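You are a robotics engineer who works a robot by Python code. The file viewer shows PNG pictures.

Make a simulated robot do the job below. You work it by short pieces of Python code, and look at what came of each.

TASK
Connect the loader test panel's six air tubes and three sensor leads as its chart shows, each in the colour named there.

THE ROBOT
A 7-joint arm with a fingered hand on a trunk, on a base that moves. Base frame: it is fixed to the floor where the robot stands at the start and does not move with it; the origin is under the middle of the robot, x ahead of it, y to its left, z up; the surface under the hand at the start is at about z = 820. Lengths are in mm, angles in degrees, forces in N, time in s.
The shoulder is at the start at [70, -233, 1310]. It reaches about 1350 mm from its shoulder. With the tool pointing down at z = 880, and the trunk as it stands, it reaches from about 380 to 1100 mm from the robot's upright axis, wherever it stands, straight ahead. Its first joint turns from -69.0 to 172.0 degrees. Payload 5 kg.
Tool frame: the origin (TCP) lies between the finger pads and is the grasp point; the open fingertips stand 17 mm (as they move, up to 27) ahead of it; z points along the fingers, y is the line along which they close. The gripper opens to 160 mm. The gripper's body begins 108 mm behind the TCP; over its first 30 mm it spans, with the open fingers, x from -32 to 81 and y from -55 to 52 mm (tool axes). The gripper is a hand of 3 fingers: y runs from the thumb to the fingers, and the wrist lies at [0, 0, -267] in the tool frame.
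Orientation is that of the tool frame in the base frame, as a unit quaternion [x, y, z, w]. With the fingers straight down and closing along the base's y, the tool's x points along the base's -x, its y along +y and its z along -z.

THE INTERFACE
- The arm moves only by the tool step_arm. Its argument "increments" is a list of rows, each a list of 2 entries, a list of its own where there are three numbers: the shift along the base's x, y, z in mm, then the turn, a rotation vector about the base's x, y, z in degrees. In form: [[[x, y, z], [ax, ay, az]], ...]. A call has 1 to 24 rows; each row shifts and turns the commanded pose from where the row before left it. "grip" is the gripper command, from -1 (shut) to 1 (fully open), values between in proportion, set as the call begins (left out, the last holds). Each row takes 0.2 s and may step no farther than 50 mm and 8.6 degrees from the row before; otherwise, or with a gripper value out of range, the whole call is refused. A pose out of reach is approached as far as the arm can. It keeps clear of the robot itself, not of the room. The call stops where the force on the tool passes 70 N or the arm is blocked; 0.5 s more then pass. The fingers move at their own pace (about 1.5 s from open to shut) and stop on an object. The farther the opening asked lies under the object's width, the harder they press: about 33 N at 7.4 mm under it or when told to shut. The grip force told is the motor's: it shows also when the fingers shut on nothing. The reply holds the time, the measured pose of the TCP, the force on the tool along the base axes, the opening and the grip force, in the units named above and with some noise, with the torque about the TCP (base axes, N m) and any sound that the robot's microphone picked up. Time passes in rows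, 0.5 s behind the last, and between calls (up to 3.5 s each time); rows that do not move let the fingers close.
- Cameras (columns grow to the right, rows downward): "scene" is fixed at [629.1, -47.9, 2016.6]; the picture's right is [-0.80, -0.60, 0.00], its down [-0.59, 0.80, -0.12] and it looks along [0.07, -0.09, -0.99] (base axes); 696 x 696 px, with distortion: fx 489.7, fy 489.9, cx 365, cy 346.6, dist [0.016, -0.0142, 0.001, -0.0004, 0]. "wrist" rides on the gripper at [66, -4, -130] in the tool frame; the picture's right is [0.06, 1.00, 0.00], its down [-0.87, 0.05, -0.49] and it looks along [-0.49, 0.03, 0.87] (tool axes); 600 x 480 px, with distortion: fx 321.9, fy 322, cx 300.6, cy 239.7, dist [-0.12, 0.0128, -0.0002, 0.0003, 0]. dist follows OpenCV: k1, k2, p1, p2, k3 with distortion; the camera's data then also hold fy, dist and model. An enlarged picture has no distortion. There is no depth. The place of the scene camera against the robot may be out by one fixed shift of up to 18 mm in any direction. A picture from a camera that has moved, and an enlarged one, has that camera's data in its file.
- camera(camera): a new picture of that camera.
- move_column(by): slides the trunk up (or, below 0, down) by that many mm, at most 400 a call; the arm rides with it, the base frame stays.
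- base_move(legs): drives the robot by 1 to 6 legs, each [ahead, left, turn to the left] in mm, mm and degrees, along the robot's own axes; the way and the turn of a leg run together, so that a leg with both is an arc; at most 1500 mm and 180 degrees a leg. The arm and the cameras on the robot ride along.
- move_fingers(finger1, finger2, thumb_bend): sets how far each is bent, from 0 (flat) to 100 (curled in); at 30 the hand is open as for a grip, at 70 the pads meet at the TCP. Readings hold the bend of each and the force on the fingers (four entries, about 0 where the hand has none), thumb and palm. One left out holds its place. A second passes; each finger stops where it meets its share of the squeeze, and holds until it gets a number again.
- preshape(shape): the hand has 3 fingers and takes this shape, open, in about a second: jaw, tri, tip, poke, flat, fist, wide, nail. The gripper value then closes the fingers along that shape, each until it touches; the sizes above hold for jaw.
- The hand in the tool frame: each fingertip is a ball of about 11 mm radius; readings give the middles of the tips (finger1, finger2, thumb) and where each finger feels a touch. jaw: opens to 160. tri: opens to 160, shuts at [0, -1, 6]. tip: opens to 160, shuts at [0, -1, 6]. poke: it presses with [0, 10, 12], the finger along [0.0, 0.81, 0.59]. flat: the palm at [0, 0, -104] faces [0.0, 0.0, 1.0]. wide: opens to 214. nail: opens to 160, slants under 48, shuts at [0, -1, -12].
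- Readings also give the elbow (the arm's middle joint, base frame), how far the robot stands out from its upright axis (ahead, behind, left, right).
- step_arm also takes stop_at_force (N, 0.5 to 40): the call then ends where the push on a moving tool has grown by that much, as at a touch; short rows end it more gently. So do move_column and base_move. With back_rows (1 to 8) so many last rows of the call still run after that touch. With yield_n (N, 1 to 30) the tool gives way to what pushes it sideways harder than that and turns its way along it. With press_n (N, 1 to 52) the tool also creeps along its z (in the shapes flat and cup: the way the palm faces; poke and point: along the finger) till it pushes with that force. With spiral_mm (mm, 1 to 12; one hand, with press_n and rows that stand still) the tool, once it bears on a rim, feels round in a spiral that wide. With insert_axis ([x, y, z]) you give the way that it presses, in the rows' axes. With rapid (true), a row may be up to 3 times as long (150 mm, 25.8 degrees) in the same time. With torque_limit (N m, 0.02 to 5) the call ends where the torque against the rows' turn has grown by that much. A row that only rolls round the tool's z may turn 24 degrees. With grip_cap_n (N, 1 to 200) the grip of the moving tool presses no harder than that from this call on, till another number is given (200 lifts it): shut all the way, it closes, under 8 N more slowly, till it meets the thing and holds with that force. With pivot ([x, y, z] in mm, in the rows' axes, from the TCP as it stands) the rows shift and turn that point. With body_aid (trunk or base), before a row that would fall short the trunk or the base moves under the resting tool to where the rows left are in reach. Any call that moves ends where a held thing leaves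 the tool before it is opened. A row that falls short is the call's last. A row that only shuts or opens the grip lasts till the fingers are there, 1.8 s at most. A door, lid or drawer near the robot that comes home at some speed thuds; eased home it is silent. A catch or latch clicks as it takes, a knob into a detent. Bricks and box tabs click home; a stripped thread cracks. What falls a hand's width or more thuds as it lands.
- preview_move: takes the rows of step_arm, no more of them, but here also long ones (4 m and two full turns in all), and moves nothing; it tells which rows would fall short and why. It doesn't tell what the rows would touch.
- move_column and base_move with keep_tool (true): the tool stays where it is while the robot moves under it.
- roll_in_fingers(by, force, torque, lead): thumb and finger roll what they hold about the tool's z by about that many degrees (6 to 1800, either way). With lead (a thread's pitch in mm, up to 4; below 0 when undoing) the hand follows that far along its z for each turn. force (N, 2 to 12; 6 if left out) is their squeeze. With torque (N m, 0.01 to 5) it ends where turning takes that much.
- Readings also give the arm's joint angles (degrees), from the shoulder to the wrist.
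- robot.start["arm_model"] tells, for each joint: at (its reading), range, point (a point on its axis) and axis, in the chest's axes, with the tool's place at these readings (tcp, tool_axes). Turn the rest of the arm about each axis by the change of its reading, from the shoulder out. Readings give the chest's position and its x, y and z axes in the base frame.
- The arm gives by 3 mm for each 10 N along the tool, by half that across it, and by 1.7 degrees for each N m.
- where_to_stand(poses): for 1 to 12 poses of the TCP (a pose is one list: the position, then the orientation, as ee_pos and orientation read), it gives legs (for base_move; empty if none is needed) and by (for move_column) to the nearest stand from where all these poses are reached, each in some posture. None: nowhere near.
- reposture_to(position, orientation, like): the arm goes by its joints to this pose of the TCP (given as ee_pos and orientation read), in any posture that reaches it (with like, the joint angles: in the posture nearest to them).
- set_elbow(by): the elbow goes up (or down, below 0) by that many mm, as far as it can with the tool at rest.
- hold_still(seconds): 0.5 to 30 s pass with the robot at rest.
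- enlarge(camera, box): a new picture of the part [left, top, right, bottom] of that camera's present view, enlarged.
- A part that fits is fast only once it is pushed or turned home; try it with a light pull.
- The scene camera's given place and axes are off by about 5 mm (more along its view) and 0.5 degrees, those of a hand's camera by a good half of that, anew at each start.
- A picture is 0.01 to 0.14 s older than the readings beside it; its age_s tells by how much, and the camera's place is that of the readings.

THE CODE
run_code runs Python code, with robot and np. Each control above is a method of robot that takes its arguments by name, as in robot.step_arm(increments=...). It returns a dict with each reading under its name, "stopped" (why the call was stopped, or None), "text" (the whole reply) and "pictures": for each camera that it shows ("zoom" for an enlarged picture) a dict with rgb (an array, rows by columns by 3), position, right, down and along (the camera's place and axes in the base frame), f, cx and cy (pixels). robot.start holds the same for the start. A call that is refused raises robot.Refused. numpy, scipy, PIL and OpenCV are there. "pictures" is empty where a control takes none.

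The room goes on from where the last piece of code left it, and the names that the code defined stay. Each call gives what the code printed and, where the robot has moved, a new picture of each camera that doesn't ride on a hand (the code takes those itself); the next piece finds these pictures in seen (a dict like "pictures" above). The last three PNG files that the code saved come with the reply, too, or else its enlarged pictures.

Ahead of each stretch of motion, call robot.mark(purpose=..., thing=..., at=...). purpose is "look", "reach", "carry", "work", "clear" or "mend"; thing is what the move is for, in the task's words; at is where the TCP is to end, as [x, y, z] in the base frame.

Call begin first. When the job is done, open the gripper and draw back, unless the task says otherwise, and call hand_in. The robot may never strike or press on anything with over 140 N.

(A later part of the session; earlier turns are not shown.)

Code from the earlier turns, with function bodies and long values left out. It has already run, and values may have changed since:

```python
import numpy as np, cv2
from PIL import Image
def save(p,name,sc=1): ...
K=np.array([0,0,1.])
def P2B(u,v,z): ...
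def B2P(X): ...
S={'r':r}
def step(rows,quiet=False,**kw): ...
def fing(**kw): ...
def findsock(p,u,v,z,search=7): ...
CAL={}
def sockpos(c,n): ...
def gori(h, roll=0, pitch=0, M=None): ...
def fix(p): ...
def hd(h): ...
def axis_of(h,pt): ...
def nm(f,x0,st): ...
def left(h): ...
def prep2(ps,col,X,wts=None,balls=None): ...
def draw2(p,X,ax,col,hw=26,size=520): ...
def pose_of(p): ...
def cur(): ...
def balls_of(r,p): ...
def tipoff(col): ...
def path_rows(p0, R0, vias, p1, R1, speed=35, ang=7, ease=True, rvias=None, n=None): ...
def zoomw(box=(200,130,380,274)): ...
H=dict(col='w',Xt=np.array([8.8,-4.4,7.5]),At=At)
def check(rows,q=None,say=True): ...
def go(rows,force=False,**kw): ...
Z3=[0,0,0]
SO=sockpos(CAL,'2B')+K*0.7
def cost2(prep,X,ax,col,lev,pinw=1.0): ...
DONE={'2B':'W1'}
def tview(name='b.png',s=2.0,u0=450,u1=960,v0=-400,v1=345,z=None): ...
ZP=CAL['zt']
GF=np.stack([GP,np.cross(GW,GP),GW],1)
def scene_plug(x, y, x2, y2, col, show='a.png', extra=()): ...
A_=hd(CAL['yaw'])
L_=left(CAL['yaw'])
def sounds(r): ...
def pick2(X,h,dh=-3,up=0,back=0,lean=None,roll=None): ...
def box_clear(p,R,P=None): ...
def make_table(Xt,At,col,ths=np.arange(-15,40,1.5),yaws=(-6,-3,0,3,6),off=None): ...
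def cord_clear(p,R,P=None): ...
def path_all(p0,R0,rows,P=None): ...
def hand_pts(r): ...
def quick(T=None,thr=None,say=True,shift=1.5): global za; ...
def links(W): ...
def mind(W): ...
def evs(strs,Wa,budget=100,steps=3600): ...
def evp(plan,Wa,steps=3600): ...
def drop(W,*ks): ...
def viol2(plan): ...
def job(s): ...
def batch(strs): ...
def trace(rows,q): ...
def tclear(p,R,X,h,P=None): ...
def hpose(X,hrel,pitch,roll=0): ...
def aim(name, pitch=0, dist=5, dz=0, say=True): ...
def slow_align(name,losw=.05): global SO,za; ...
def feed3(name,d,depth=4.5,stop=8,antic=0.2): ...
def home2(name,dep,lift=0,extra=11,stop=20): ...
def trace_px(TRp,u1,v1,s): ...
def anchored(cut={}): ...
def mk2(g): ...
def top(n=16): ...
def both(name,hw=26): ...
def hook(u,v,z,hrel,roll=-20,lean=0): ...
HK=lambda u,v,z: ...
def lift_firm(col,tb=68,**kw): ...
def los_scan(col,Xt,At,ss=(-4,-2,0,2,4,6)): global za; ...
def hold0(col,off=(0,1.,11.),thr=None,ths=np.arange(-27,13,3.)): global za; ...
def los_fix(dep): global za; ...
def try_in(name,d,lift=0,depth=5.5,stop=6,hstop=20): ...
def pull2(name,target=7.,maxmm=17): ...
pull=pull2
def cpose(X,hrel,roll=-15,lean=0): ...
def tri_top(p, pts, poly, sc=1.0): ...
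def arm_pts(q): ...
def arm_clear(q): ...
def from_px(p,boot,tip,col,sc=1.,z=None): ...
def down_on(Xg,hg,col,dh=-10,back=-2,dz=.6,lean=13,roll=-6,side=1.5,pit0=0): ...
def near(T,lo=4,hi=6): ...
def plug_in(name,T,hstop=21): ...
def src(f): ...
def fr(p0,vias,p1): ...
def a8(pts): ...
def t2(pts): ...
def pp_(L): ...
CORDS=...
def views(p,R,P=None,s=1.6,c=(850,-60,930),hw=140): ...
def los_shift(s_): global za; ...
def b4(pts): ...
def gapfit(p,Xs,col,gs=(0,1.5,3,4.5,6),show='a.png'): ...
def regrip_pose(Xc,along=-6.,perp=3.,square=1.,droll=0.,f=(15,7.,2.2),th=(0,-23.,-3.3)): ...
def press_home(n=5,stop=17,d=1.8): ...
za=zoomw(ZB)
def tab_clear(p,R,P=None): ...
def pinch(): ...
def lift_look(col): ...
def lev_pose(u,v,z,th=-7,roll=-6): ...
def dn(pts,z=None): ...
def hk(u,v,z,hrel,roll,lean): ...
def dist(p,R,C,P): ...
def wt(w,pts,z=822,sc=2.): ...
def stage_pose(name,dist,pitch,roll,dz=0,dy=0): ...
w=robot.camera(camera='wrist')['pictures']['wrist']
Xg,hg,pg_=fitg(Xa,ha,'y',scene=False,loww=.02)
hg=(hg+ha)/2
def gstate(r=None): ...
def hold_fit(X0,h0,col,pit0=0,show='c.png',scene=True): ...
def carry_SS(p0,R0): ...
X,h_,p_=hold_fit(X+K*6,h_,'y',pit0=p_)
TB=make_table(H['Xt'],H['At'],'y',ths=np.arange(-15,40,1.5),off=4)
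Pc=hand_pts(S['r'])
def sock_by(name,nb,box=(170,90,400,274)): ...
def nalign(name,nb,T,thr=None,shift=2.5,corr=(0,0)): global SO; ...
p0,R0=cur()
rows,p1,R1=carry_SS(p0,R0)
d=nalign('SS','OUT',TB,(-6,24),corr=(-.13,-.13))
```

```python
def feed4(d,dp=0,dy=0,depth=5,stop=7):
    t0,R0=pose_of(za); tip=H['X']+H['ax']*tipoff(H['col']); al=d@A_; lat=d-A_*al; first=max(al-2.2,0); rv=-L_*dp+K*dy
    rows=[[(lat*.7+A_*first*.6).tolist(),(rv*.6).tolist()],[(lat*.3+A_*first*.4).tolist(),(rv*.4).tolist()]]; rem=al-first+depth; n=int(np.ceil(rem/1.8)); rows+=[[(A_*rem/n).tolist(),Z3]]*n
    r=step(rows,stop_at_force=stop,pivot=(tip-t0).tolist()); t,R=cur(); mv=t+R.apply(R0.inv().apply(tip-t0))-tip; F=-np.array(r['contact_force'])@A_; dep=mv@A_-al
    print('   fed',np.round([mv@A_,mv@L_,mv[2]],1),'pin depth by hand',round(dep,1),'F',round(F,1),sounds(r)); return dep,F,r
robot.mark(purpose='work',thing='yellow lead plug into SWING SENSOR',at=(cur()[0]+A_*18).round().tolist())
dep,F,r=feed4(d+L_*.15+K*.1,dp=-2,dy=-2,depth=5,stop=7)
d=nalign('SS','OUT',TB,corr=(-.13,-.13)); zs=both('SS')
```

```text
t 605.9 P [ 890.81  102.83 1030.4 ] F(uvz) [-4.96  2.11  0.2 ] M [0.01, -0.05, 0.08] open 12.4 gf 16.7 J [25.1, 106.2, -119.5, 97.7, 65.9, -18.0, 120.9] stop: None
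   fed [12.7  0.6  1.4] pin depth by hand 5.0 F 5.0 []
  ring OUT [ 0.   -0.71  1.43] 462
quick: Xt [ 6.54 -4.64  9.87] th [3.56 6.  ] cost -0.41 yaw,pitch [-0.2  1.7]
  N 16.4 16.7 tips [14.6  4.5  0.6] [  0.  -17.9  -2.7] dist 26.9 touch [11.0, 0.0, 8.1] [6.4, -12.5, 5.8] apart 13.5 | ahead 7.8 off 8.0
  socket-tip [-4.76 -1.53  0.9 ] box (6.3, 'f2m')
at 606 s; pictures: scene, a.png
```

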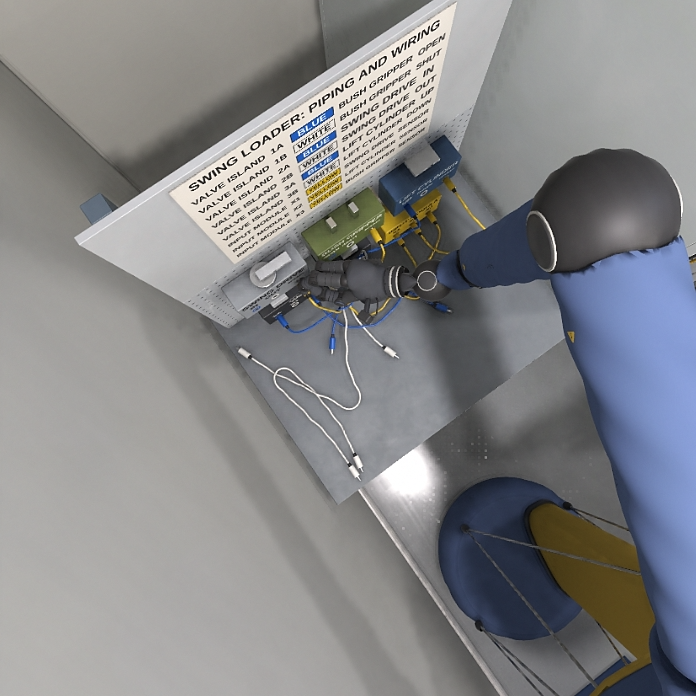

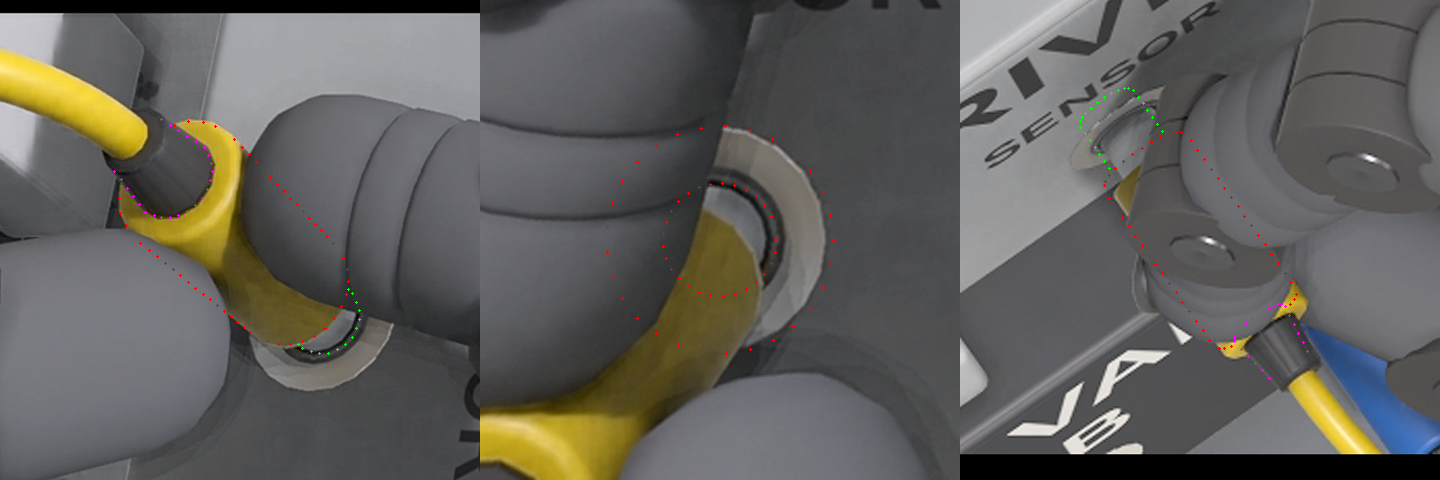

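```python
S['al0']=S['al']; t0=cur()[0]
rows=[[(A_*1.5+L_*.3).tolist(),Z3]]*2+[[(A_*2.0).tolist(),Z3]]*6
r=step(rows,stop_at_force=16); print(B2P(cur()[0]-t0).round(1),sounds(r),r['finger forces'])
d=nalign('SS','OUT',TB,corr=(-.13,-.13)); zs=both('SS')
```

```text
t 608.5 P [ 899.57  102.97 1031.6 ] F(uvz) [-4.68 -0.11  2.1 ] M [0.0, -0.02, 0.12] open 12.7 gf 18.0 J [25.1, 106.1, -119.2, 96.2, 65.3, -17.2, 122.1] stop: stopped in row 8: the force on the tool changed by as much as was asked; the commanded pose now lies on the row's line, as far along as the tool got
[9.3 0.3 0.6] ['heard: snap'] [18.0, 0.0, 0.0, 0.0, 18.4, 0.0]
  ring OUT [ 0.   -0.47  0.58] 458
quick: Xt [ 7.11 -6.93 10.2 ] th [6. 6.] cost -0.33 yaw,pitch [-2.1  2.8]
  N 18.0 18.4 tips [14.6  4.   0.1] [  0.1 -18.3  -2.9] dist 26.8 touch [9.1, -0.9, 7.5] [6.9, -14.3, 5.4] apart 13.7 | ahead 6.5 off 9.6
  socket-tip [-12.8   -1.04   1.05] box (2.2, 'f1d')
at 609 s; pictures: scene, a.png
```

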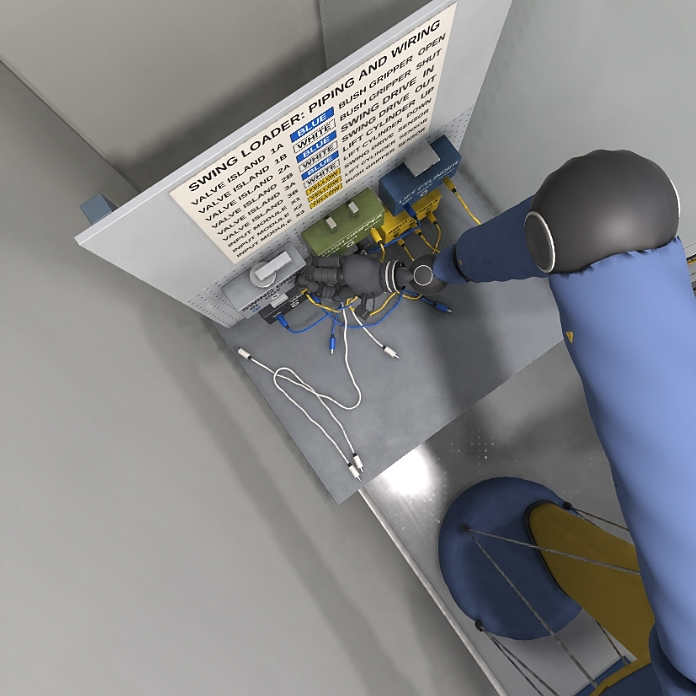

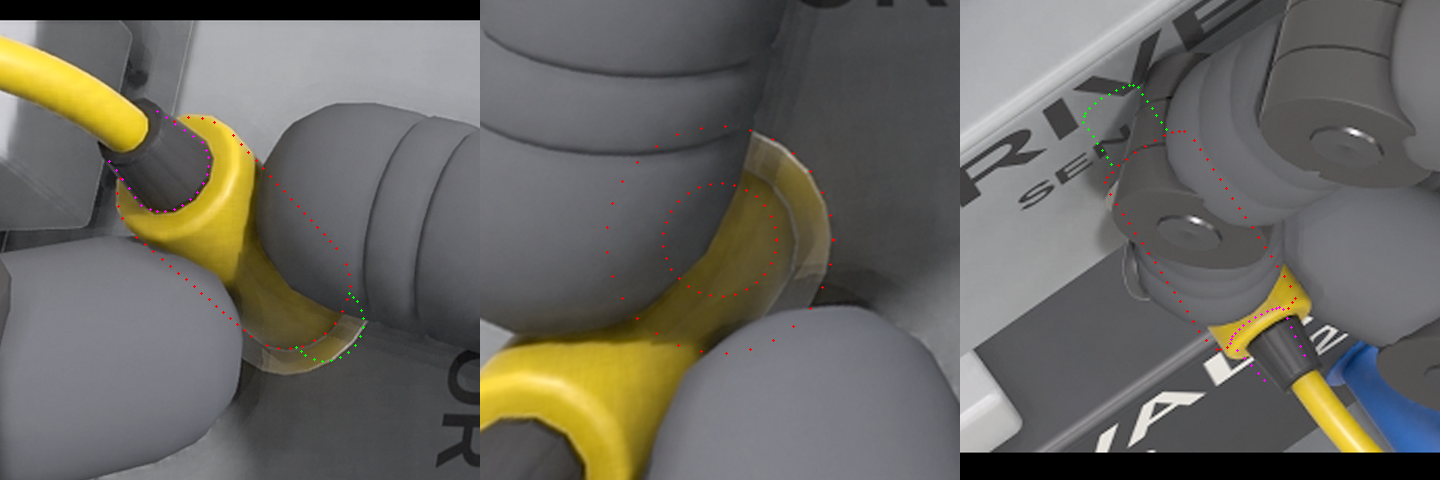

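```python
F=pull('SS',target=7.5)
```

```text
pull 6.3 mm -> 7.2 N [] ff [15.0, 0.0, 0.1, 0.0, 16.2, 0.0] None
at 610 s; pictures: scene, c.png
```

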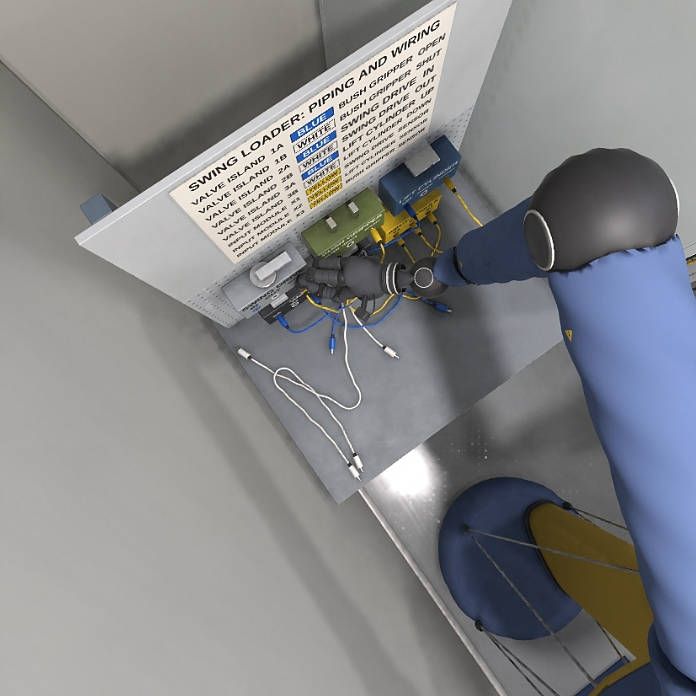

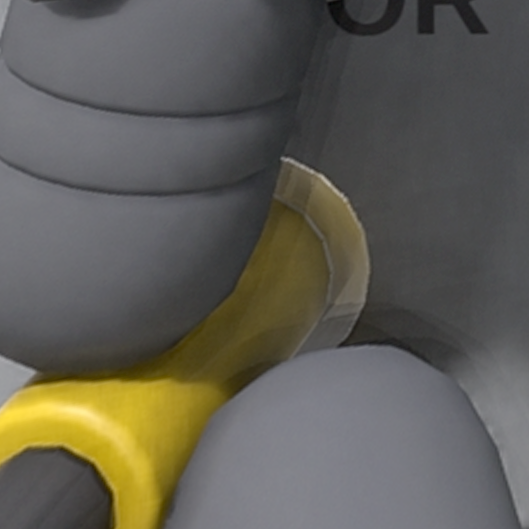

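```python
DONE.append('SS'); print(DONE)
robot.mark(purpose='clear',thing='yellow lead plug in SWING SENSOR',at=(cur()[0]-A_*40-L_*20+K*15).round().tolist())
r=fing(finger1=68,thumb_bend=56)
w=robot.camera(camera='wrist')['pictures']['wrist']; save(w,'a.png',2)
tview('b.png')
```

```text
Traceback (most recent call last):
  File "code416", line 1, in <module>
    DONE.append('SS'); print(DONE)
    ^^^^^^^^^^^
AttributeError: 'dict' object has no attribute 'append'
at 610 s; pictures: none, as the robot has not moved
```

```python
print(DONE); DONE['SS']='y'
robot.mark(purpose='clear',thing='yellow lead plug in SWING SENSOR',at=(cur()[0]-A_*40-L_*20+K*15).round().tolist())
r=fing(finger1=68,thumb_bend=56)
w=robot.camera(camera='wrist')['pictures']['wrist']; save(w,'a.png',2)
tview('b.png')
```

```text
{'2B': 'W1', '3A': 'B3', 'X3': 'Y3', 'GS': 'Y3', 'UP': 'B3', 'LS': 'Y1', 'X2': 'Y1', '2A': 'B1', '1A': 'B2', '3B': 'W3', 'X1': 'Y2'}
t 611.2 bend [69.0, 100.0, 57.0] tips [[15.4, 13.6, 5.9], [-15.9, -25.9, -52.9], [0.4, -30.7, -1.3]] ff [0.0, 0.0, 0.0, 0.1, 0.0, 0.0] gf 0.1 F(uvz) [-0.06  0.19  0.1 ] stop None
at 611 s; pictures: scene, a.png, b.png
```

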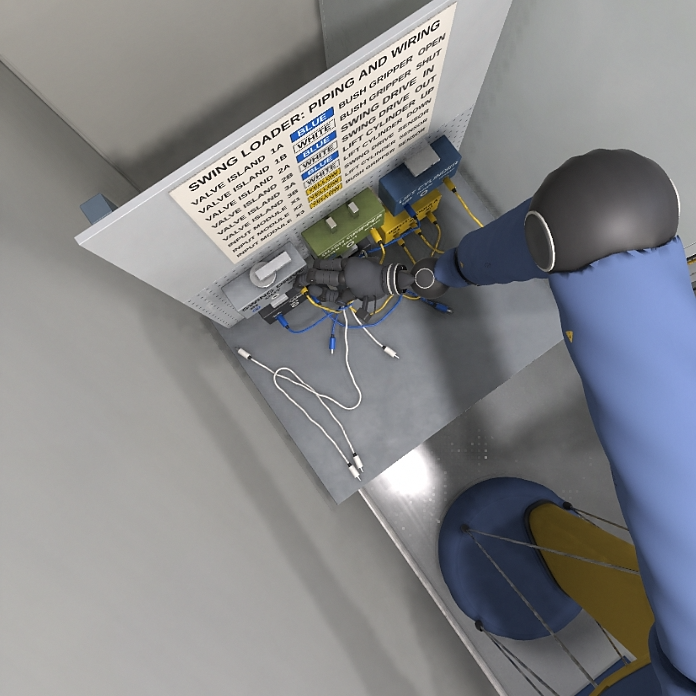

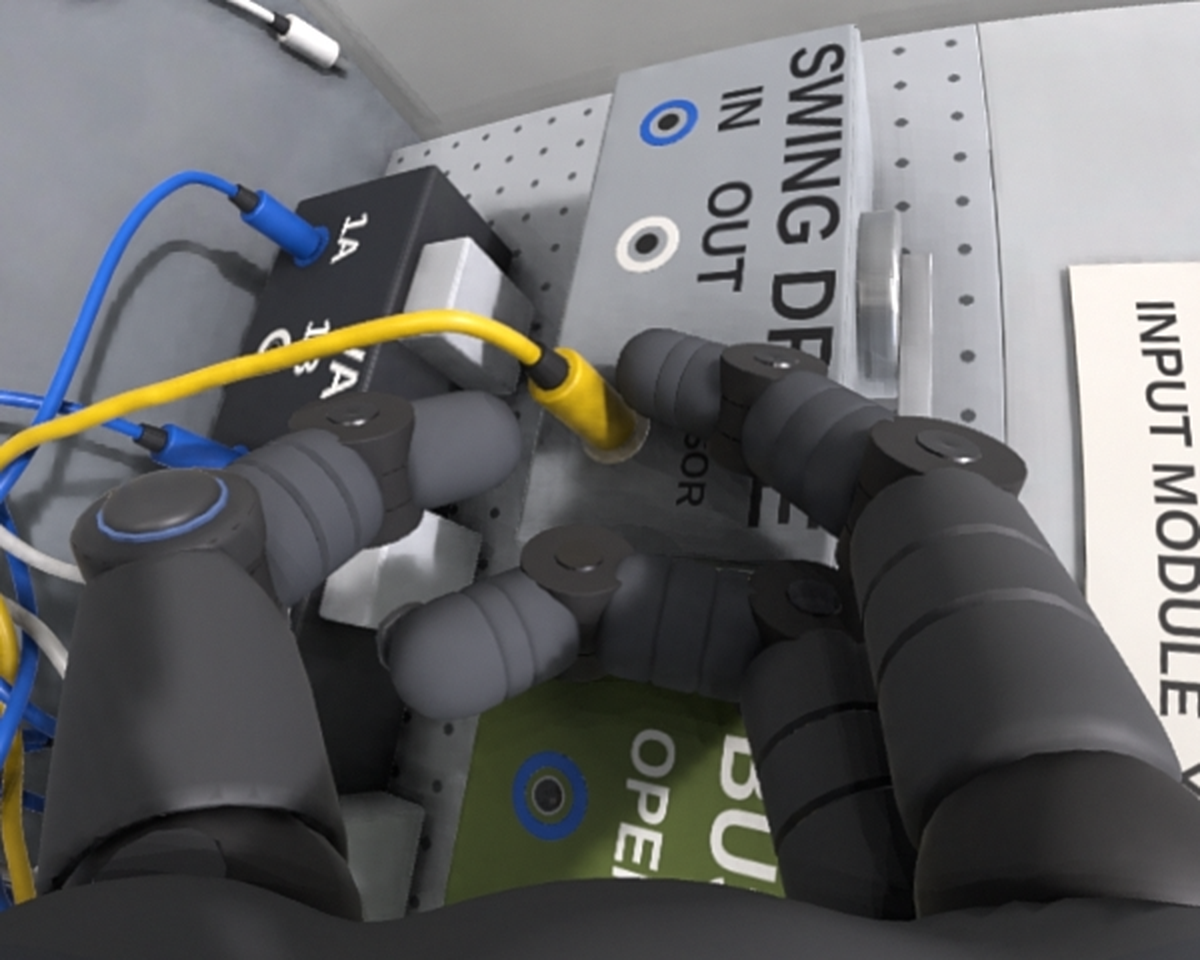

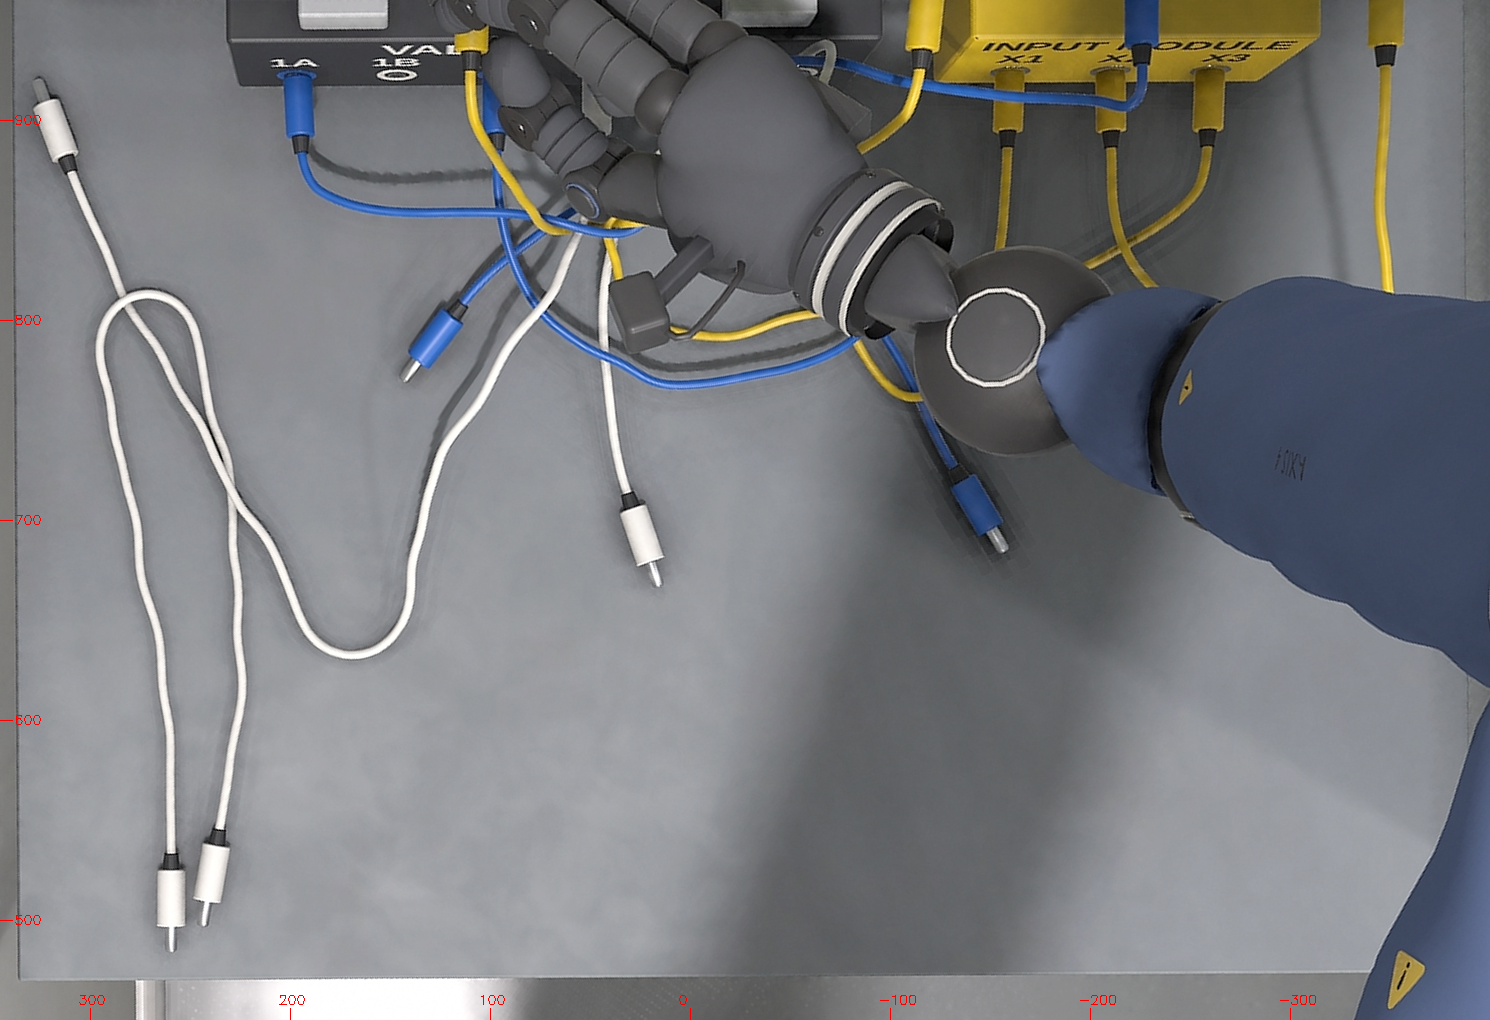

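```python
DONE['SS']='Y2'
def tvz(x,y,z):
    o=np.array(B2P(seen['scene']['position'])); g=np.array([960-y/2,345-x/2,822.]); return o+(g-o)*(z-o[2])/(822-o[2])
CORDS['SS']=dn([(875,114,1024),(860,113,1019),(848,106,992),tuple(tvz(520,195,935)),tuple(tvz(550,230,900)),tuple(tvz(615,225,895))])
C1A=dn([(876,195,873),tuple(tvz(320,193,874)),tuple(tvz(370,210,878)),tuple(tvz(490,213,890)),tuple(tvz(560,222,900)),tuple(tvz(615,234,900))]); CORDS['B2']=np.vstack([C1A,CORDS['B2'][B2P(CORDS['B2'])[:,1]<30]])
CORDS['2B']=dn([(876,50,873),tuple(tvz(575,240,872)),tuple(tvz(545,305,865)),tuple(tvz(500,365,852)),tuple(tvz(445,445,835)),tuple(tvz(420,520,823))])
print(B2P(C1A)[::12].round(),B2P(CORDS['SS'])[::12].round())
Xb,hb=scene_plug(462,305,403,380,'b',show='a.png'); print(B2P(Xb),hb+17.5)
RG=dict(dh=-8,lean=-15,roll=-7)
pg,Rg=pick2(Xb,hb-180,RG['dh'],0,-3,RG['lean'],RG['roll']); print(cord_clear(pg,Rg),cord_clear(pg+K*26,Rg),box_clear(pg,Rg))
p0,R0=cur(); Pn=hand_pts(S['r']); va=p0-A_*14-L_*16+K*13; vb=P2B(815,70,1045); vc=P2B(765,120,955); p1=pg+K*28
Rb=gori(-20-17.5,28,3,GF); Rc=gori(-38-17.5,0,-10,GF); f=fr(p0,[va,vb,vc],p1)
rows=path_rows(p0,R0,[va,vb,vc],p1,Rg,speed=34,ang=8,rvias=[(f[0],R0),(f[1],Rb),(f[2],Rc)]); path_all(p0,R0,rows,Pn); check(rows); trace(rows,None)
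```

```text
[[876. 195. 873.]
 [848. 169. 876.]
 [842. 134. 883.]
 [839.  99. 891.]
 [832.  63. 900.]] [[ 875.  114. 1024.]
 [ 851.  108.  998.]
 [ 844.   98.  964.]
 [ 838.   88.  929.]
 [ 830.   71.  899.]]
plug [790.68 127.38 826.63] heading rel 141.8
[790.68 127.38 826.63] 141.8423704984646
{'B2': (15, 'f2m'), '2B': (1, 'thtip'), 'B1': (22, 'f2d')} {'B2': (10, 'f1d'), '2B': (6, 'thtip'), 'B1': (25, 'thtip')} (78.8, 'f1d')
0 [ 888.   92. 1041.] box (11.3, 'f1d') wall 247 tab 174 {'SS': (13.1, 'thtip')} {'SS': (17, 'thtip')}
1 [ 868.   85. 1044.] box (32.0, 'f1d') wall 254 tab 181 {'SS': (21.7, 'f1tip')} {'SS': (23, 'thtip')}
2 [ 846.   78. 1044.] box (54.7, 'f1d') wall 257 tab 186 {} {}
3 [ 826.   73. 1045.] box (75.6, 'f1d') wall 259 tab 187 {} {}
4 [ 813.   70. 1045.] box (88.4, 'f1tip') wall 258 tab 188 {} {}
5 [ 800.   76. 1036.] box (97.8, 'f1d') wall 245 tab 184 {} {}
6 [ 785.   91. 1016.] box (99, None) wall 218 tab 169 {} {}
7 [773. 107. 991.] box (99, None) wall 191 tab 149 {} {}
8 [766. 119. 965.] box (99, None) wall 168 tab 128 {} {}
9 [766. 120. 937.] box (99, None) wall 157 tab 101 {} {}
10 [774. 121. 906.] box (99, None) wall 152 tab 70 {} {}
11 [786. 120. 877.] box (92.1, 'f1d') wall 148 tab 41 {} {'2B': (12, 'thtip')}
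12 [792. 119. 865.] box (85.4, 'f1d') wall 148 tab 30 {} {'B2': (16, 'f1d'), '2B': (1, 'thtip')}
sim: rows 13 margin 17 clear 107 ok True end [ 20. 102. -78. 105. -36. -23. 153.] elbow [ 642.  -71. 1573.]
     [  25.  107. -120.   99.   67.  -17.  121.] 17 112 [ 622. -122. 1611.]
     [  22.  113. -114.  116.   55.  -35.  102.] 28 190 [ 604. -130. 1666.]
     [ 20. 118. -95. 123.  10. -45. 125.] 21 197 [ 591. -123. 1706.]
     [ 20. 109. -78. 116. -33. -33. 152.] 20 180 [ 624.  -92. 1634.]
     [ 20. 102. -78. 105. -36. -23. 153.] 19 159 [ 642.  -71. 1573.]
     [ 20. 102. -78. 105. -36. -23. 153.] 19 159 [ 642.  -71. 1573.]
at 611 s; pictures: a.png
```

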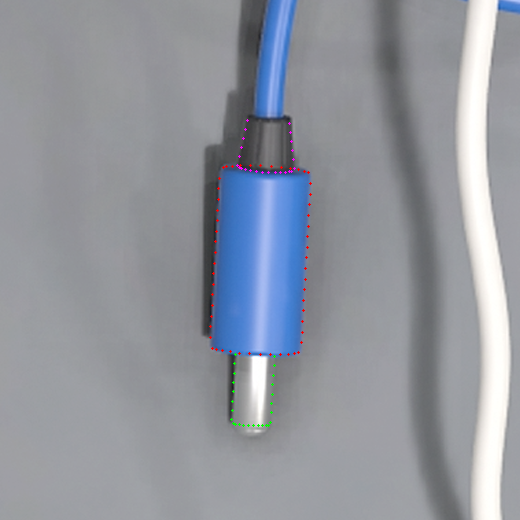

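```python
r=go(rows[:3]) if False else None
robot.mark(purpose='reach',thing='blue tube plug for SWING DRIVE IN',at=pg.round().tolist())
r=go(rows); fing(finger1=65,thumb_bend=61)
w=robot.camera(camera='wrist')['pictures']['wrist']; save(w,'c.png',2)
tview('b.png')
Xg,hg,pg_=fitg(Xb,hb,'b',scene=False,loww=.02)
```

```text
sim: rows 13 margin 17 clear 107 ok True end [ 20. 102. -78. 105. -36. -23. 153.] elbow [ 642.  -71. 1573.]
t 614.3 P [790.4  118.99 866.  ] F(uvz) [-1.56 -0.39 -0.6 ] M [-0.02, 0.01, 0.03] open 32.9 gf 0.1 J [19.1, 101.9, -77.4, 104.5, -36.2, -23.2, 153.5] stop: None
t 615.3 bend [65.0, 100.0, 62.0] tips [[15.7, 19.4, 5.8], [-15.9, -25.9, -52.9], [-0.1, -21.1, -2.3]] ff [0.1, 0.1, 0.0, 0.0, 0.1, 0.1] gf 0.1 F(uvz) [-0.1   1.33  0.1 ] stop None
plug [787.5 130.8 837. ] heading rel 142.3 pitch -36.2 cost -0.36
at 615 s; pictures: scene, c.png, b.png, a.png
```

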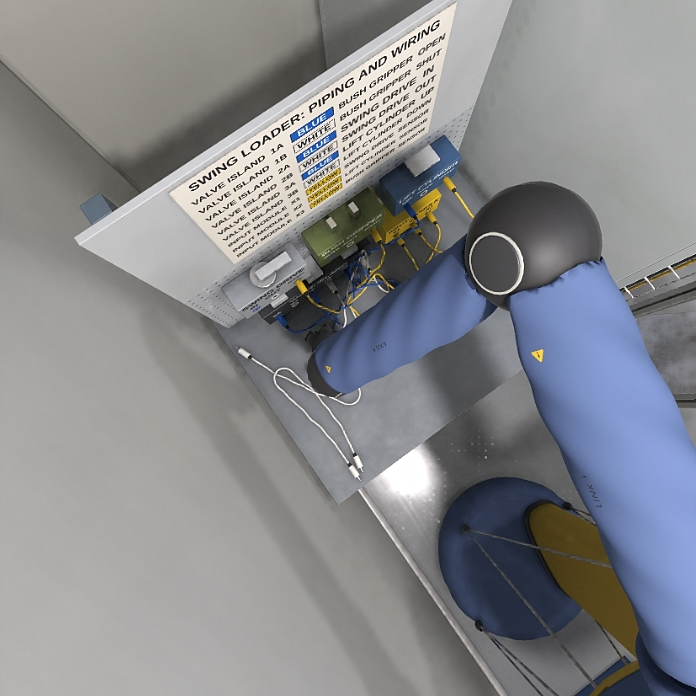

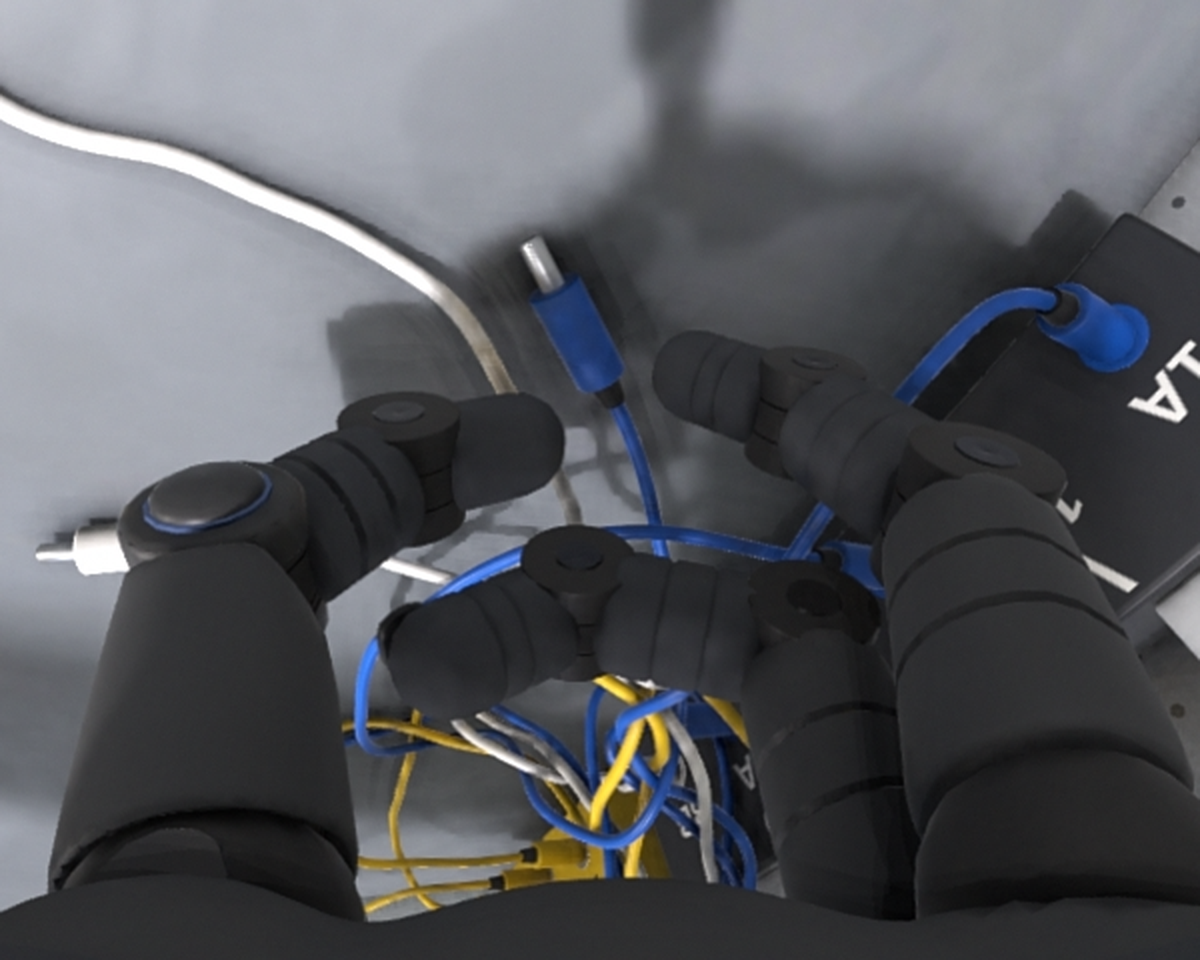

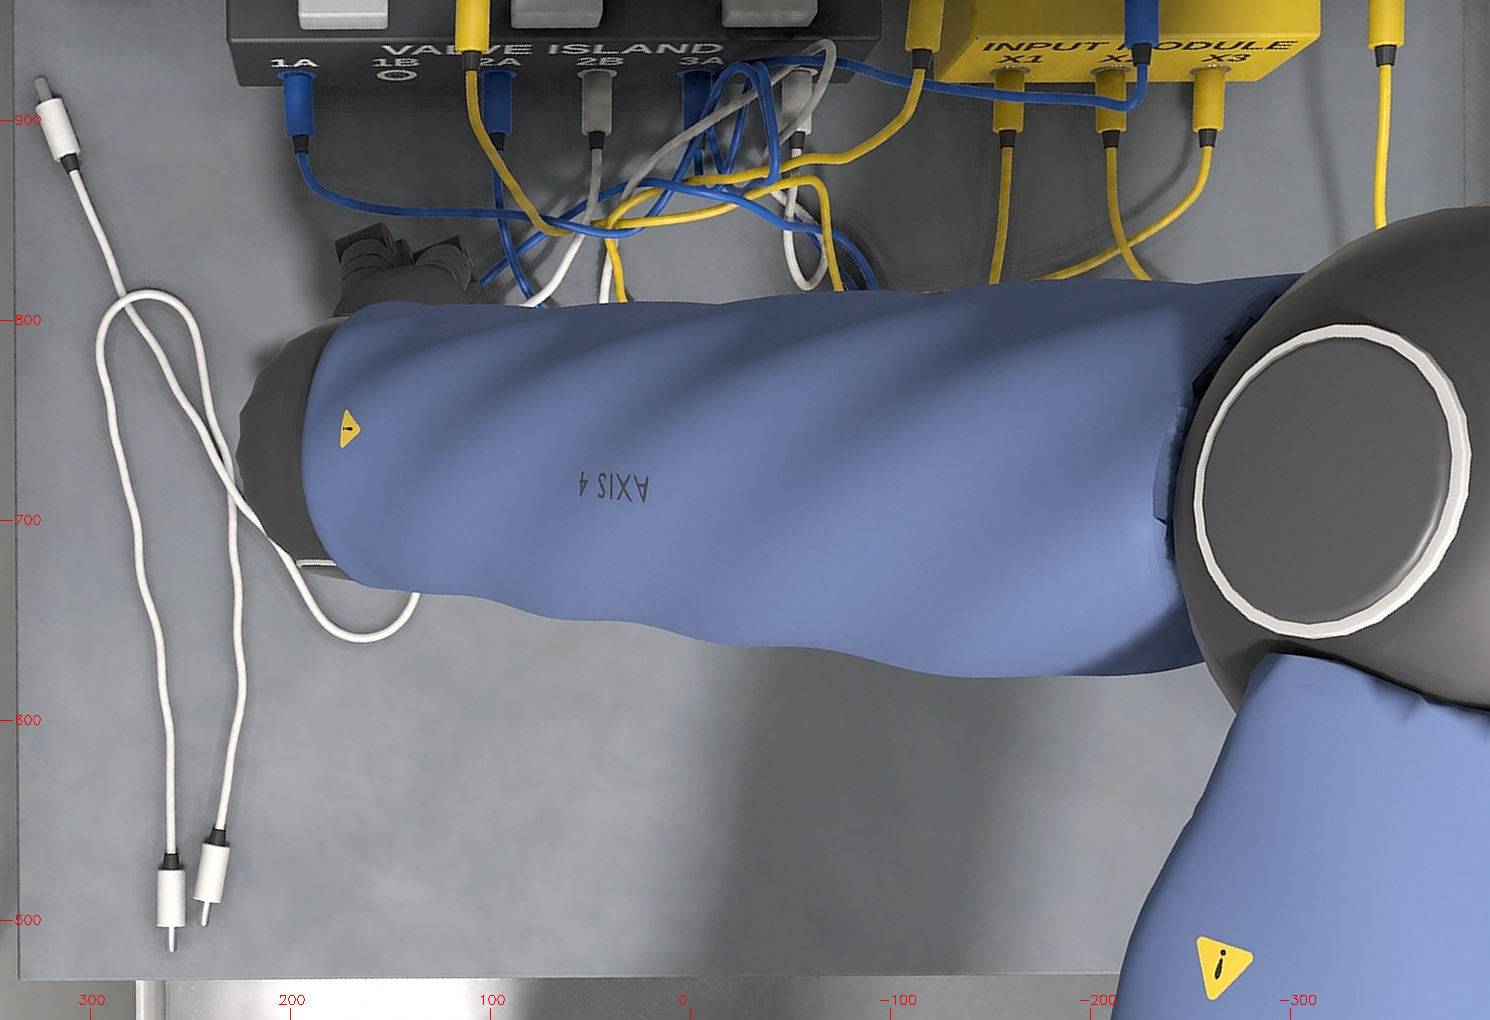

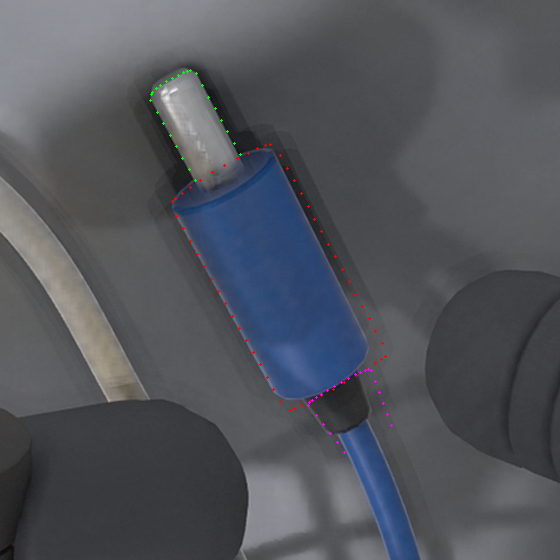

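```python
Xq,hq=from_px(w,(615,407),(533,238),'b',sc=2.); print(B2P(Xq).round(1),hq+17.5)
zw=zoomw((200,90,400,250)); f_=fix(zw); pr_=prep2([f_],'b',Xq,balls=[balls_of(S['r'],zw)]); best=[]
for pit in (0,-5,-10,-15,-20):
    z=ZP+(0 if pit==0 else max(14*np.sin(np.radians(-pit)),26*np.sin(np.radians(-pit))-4))
    cf_=lambda x,lev:cost2(pr_,np.array([x[0],x[1],z]),axis_of(x[2],pit),'b',lev,.5); x=[Xq[0],Xq[1],hq]
    for lev in (0,1,2): x=nm(lambda x:cf_(x,lev),x,[1.5,1.5,3])
    best.append((cf_(x,2),pit,z,x)); print(pit,round(cf_(x,2),3),B2P([x[0],x[1],z]).round(1),round(x[2]+17.5,1))
c_,pit,z,x=min(best,key=lambda b:b[0]); Xg=np.array([x[0],x[1],z]); hg=x[2]
Image.fromarray(draw2(f_,Xg,axis_of(hg,pit),'b',hw=40,size=600)).save('a.png')
for zz in (822,832,842):
    Q=np.array([P2B(*q,zz) for q in wt(w,[(340,225),(430,290),(480,345),(505,390),(565,495)],zz)])-Xg; print(zz,np.round([Q@hd(hg),Q@left(hg)]).tolist())
```

```text
[793.4 125.3 826.6] 138.28064290763484
0 -0.358 [791.5 126.6 826.6] 140.1
-5 -0.369 [791.3 126.8 827.8] 140.2
-10 -0.437 [790.8 127.1 829.1] 140.1
-15 -0.426 [790.2 127.7 830.2] 140.2
-20 -0.383 [789.6 128.2 831.5] 140.2
822 [[51.0, 27.0, 7.0, -10.0, -59.0], [35.0, 27.0, 24.0, 25.0, 29.0]]
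832 [[54.0, 32.0, 13.0, -2.0, -48.0], [32.0, 25.0, 22.0, 24.0, 27.0]]
842 [[57.0, 37.0, 19.0, 5.0, -38.0], [30.0, 23.0, 20.0, 22.0, 25.0]]
at 615 s; pictures: a.png
```

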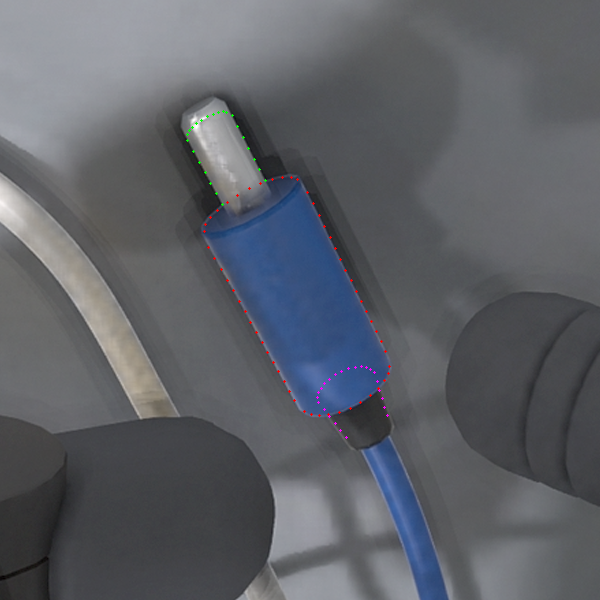

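```python
hh=hg-180; Xt_=np.r_[Xg[:2],ZP]
pg,Rg=pick2(Xt_+left(hh)*2,hh,-8,2.8,-7,-15,-7); p0,R0=cur(); lf=left(hh)
pts=[pg+K*20+lf*9,pg+K*13+lf*8,pg+K*6+lf*3.5,pg+K*2+lf*.5,pg]; rv=np.degrees((Rg*R0.inv()).as_rotvec()); rows=[]; a=p0
for i,b in enumerate(pts): rows.append([(b-a).tolist(),rv.tolist() if i==0 else Z3]); a=b
path_all(p0,R0,rows)
r=go(rows); t,R=cur(); print(B2P(t-pg).round(1),r['finger forces'],[None if q is None else B2P(t+R.apply(q)).round() for q in r.get('touch') or []])
save(zoomw((180,110,420,302)),'a.png',1.4)
```

```text
0 [802. 125. 860.] box (68.1, 'f1d') wall 140 tab 25 {} {'B2': (1, 'f1d'), '2B': (9, 'thtip'), 'B1': (25, 'thtip')}
1 [801. 124. 853.] box (68.7, 'f1d') wall 141 tab 18 {} {'B2': (2, 'f1d'), '2B': (3, 'thtip'), 'B1': (24, 'thtip')}
2 [798. 121. 846.] box (71.6, 'f1d') wall 144 tab 11 {} {'B2': (7, 'f1d'), '2B': (1, 'thtip'), 'B1': (22, 'thtip')}
3 [797. 119. 842.] box (73.5, 'f1d') wall 146 tab 7 {} {'B2': (11, 'f1mid'), '2B': (2, 'thtip'), 'B1': (21, 'thtip')}
4 [796. 118. 840.] box (73.9, 'f1d') wall 147 tab 5 {} {'B2': (11, 'f1mid'), '2B': (2, 'thtip'), 'B1': (22, 'thtip')}
sim: rows 5 margin 17 clear 147 ok True end [ 19. 100. -78. 102. -36. -23. 155.] elbow [ 646.  -61. 1550.]
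t 616.8 P [795.49 118.81 842.4 ] F(uvz) [ 0.68 -0.83  0.6 ] M [-0.02, 0.01, -0.01] open 28.7 gf 0.1 J [18.8, 99.7, -77.8, 101.9, -35.3, -22.7, 154.8] stop: None
[-0.3  0.7  1. ] [0.0, 0.1, 0.1, 0.0, 0.1, 0.1] []
at 617 s; pictures: scene, a.png
```

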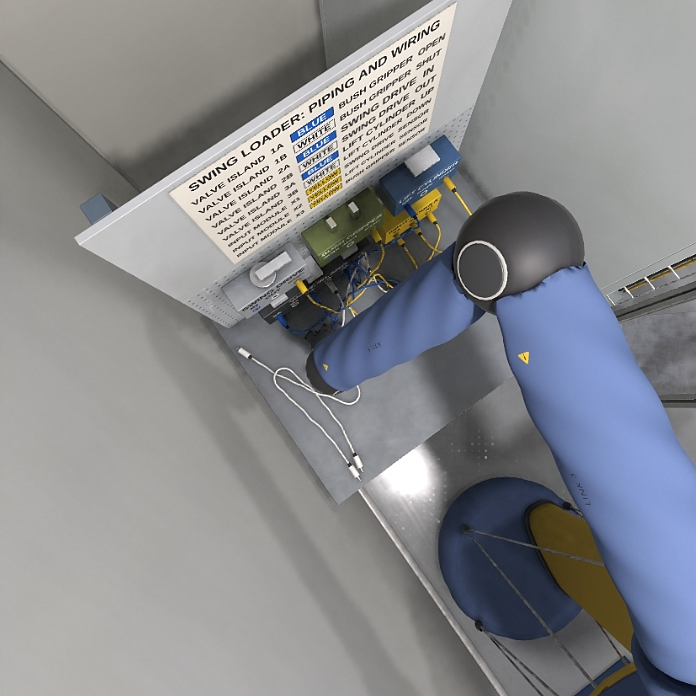

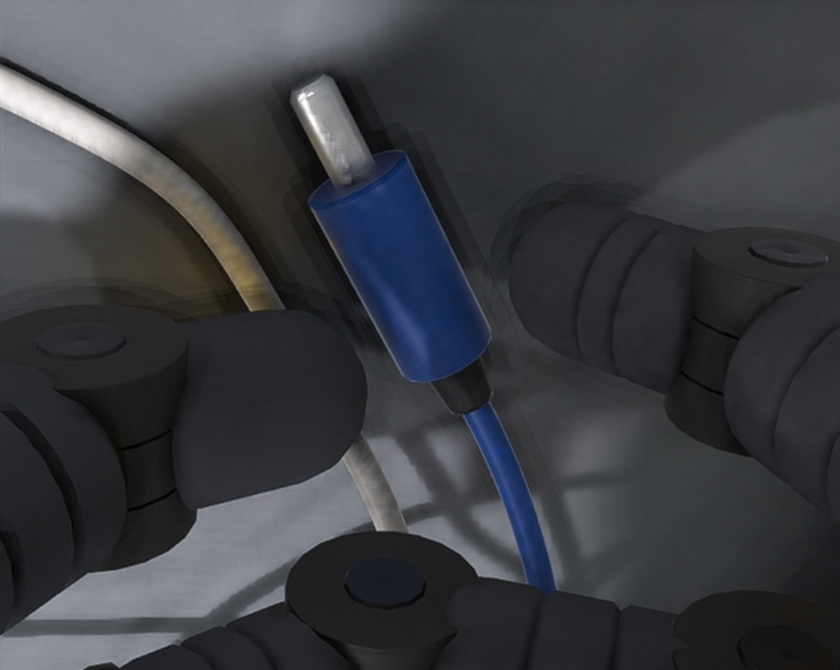

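```python
def fit_pit(X0,h0,col,pits=(0,-5,-10,-15),box=(180,90,420,282),show='c.png'):
    zw=zoomw(box); f_=fix(zw); pr_=prep2([f_],col,X0,balls=[balls_of(S['r'],zw)]); best=[]
    for pit in pits:
        z=ZP+(0 if pit==0 else max(14*np.sin(np.radians(-pit)),26*np.sin(np.radians(-pit))-4))
        cf_=lambda x,lev:cost2(pr_,np.array([x[0],x[1],z]),axis_of(x[2],pit),col,lev,.3); x=[X0[0],X0[1],h0]
        for lev in (0,1,2): x=nm(lambda x:cf_(x,lev),x,[1.5,1.5,3])
        best.append((cf_(x,2),pit,z,x))
    c_,pit,z,x=min(best,key=lambda b:b[0]); X=np.array([x[0],x[1],z]); print('plug',B2P(X).round(1),round(x[2]+17.5,1),'pitch',pit,[round(b[0],2) for b in best])
    Image.fromarray(draw2(f_,X,axis_of(x[2],pit),col,hw=40,size=600)).save(show); return X,x[2],pit
Xg,hg,pit=fit_pit(Xg,hg,'b'); t,R=cur(); ft=t+R.apply(np.array(S['r']['fingertips']))-Xg
print('balls along,left,up',np.round([ft@hd(hg),ft@left(hg),ft[:,2]],1).T)
```

```text
plug [790.7 130.5 830.2] 137.2 pitch -15 [np.float64(-0.32), np.float64(-0.32), np.float64(-0.33), np.float64(-0.38)]
balls along,left,up [[ -8.4 -20.1   7.6]
 [  3.2  43.2  56.2]
 [ -2.5  22.8   7.6]]
at 617 s; pictures: c.png
```

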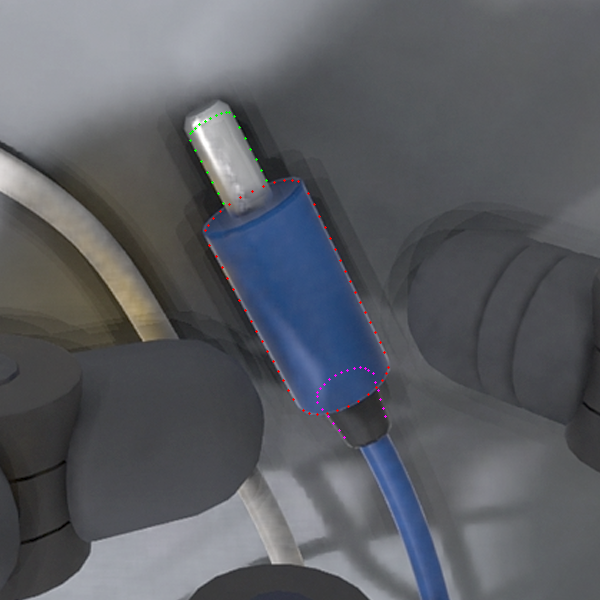

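```python
r=step([[(-left(hg)*3+hd(hg)*2-K*2).tolist(),Z3]]); print(r['finger forces'])
r=fing(finger1=75); H['col']='b'
X,h_,p_=hold_fit(Xg+left(hg)*2,hg,'b',pit0=-12,scene=False)
```

```text
t 617.7 P [797.06 121.82 840.4 ] F(uvz) [0.38 0.12 0.7 ] M [-0.01, 0.03, 0.01] open 28.7 gf 0.0 J [18.8, 99.4, -77.6, 101.5, -35.6, -22.6, 154.7] stop: None
[0.1, 0.0, 0.0, 0.1, 0.1, 0.1]
t 618.8 bend [75.0, 100.0, 58.0] tips [[15.4, 0.2, -1.1], [-15.9, -25.9, -52.9], [0.8, -24.3, -4.8]] ff [13.8, 0.0, 0.0, 0.1, 14.2, 0.0] gf 14.0 F(uvz) [ 0.02 -0.41  0.7 ] stop None
plug [780.1 127.8 832. ] heading rel 141.4 pitch -14.8 cost -0.34
  hold [ 12.62 -14.9    0.63] [ 0.84 -0.53 -0.1 ]
  N 13.8 14.2 tips [15.4  0.2 -1.1] [  0.8 -24.3  -4.8] dist 28.8 touch [11.0, -5.9, 0.1] [5.1, -18.4, -1.4] apart 13.9 | ahead 5.0 off 4.1
at 619 s; pictures: scene, c.png
```

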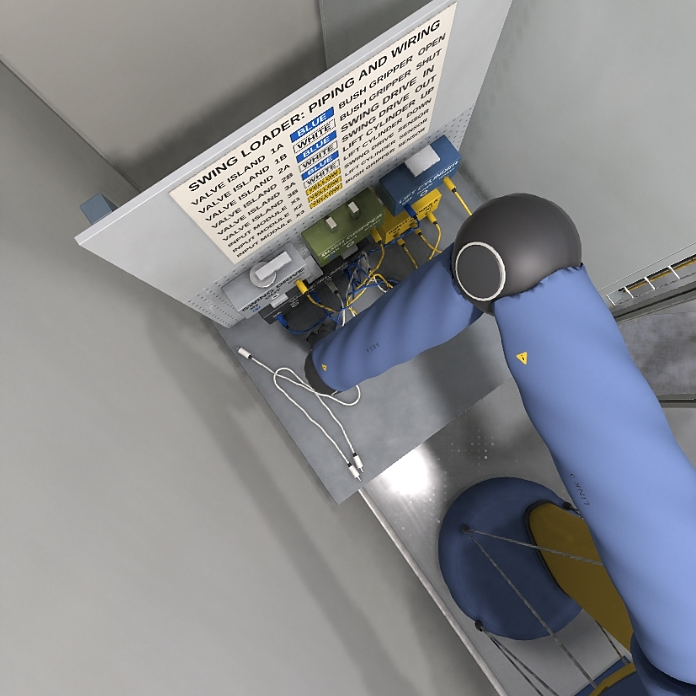

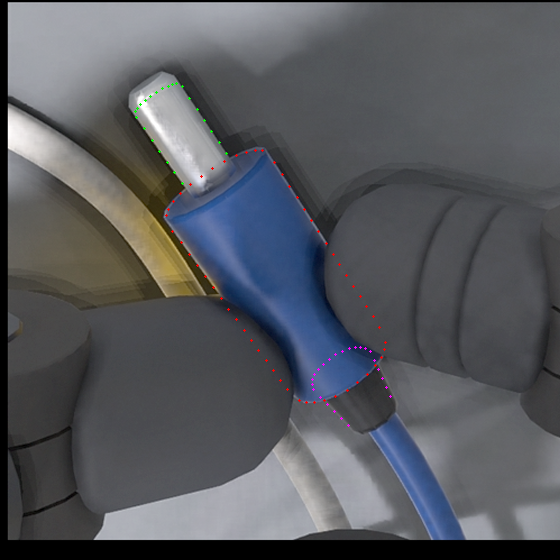

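```python
def rpose(X,hrel,lean=-15,roll=-7):   # reversed hold: plug centre at X, its pin toward hrel
    R=gori(hrel-17.5-180-10,roll,lean,GF); return X-R.apply(H['Xt']),R
p0,R0=cur(); p1,R1=rpose(P2B(715,168,858),146); pv,_=rpose(P2B(768,137,846),142)
rows=path_rows(p0,R0,[pv],p1,R1,speed=12,ease=False)
robot.mark(purpose='carry',thing='blue tube for SWING DRIVE IN, drawn out of the bundle',at=p1.round().tolist())
r=go(rows,stop_at_force=5); gstate()
w=robot.camera(camera='wrist')['pictures']['wrist']; save(w,'a.png',2)
tview('b.png')
```

```text
sim: rows 8 margin 15 clear 118 ok True end [ 20. 100. -74. 110. -42. -29. 157.] elbow [ 646.  -61. 1552.]
t 622.5 P [734.59 163.98 866.4 ] F(uvz) [ 1.75 -1.23 -0.3 ] M [0.0, 0.03, -0.03] open 13.6 gf 10.3 J [20.2, 99.6, -73.7, 109.9, -42.4, -28.7, 157.0] stop: None
  N 10.5 10.5 tips [15.3  5.7  2.4] [ -0.4 -19.5  -5.1] dist 30.6 touch [10.8, -1.9, 2.4] [4.2, -11.7, -0.7] apart 12.2 | ahead 8.4 off 4.9
at 623 s; pictures: scene, a.png, b.png
```

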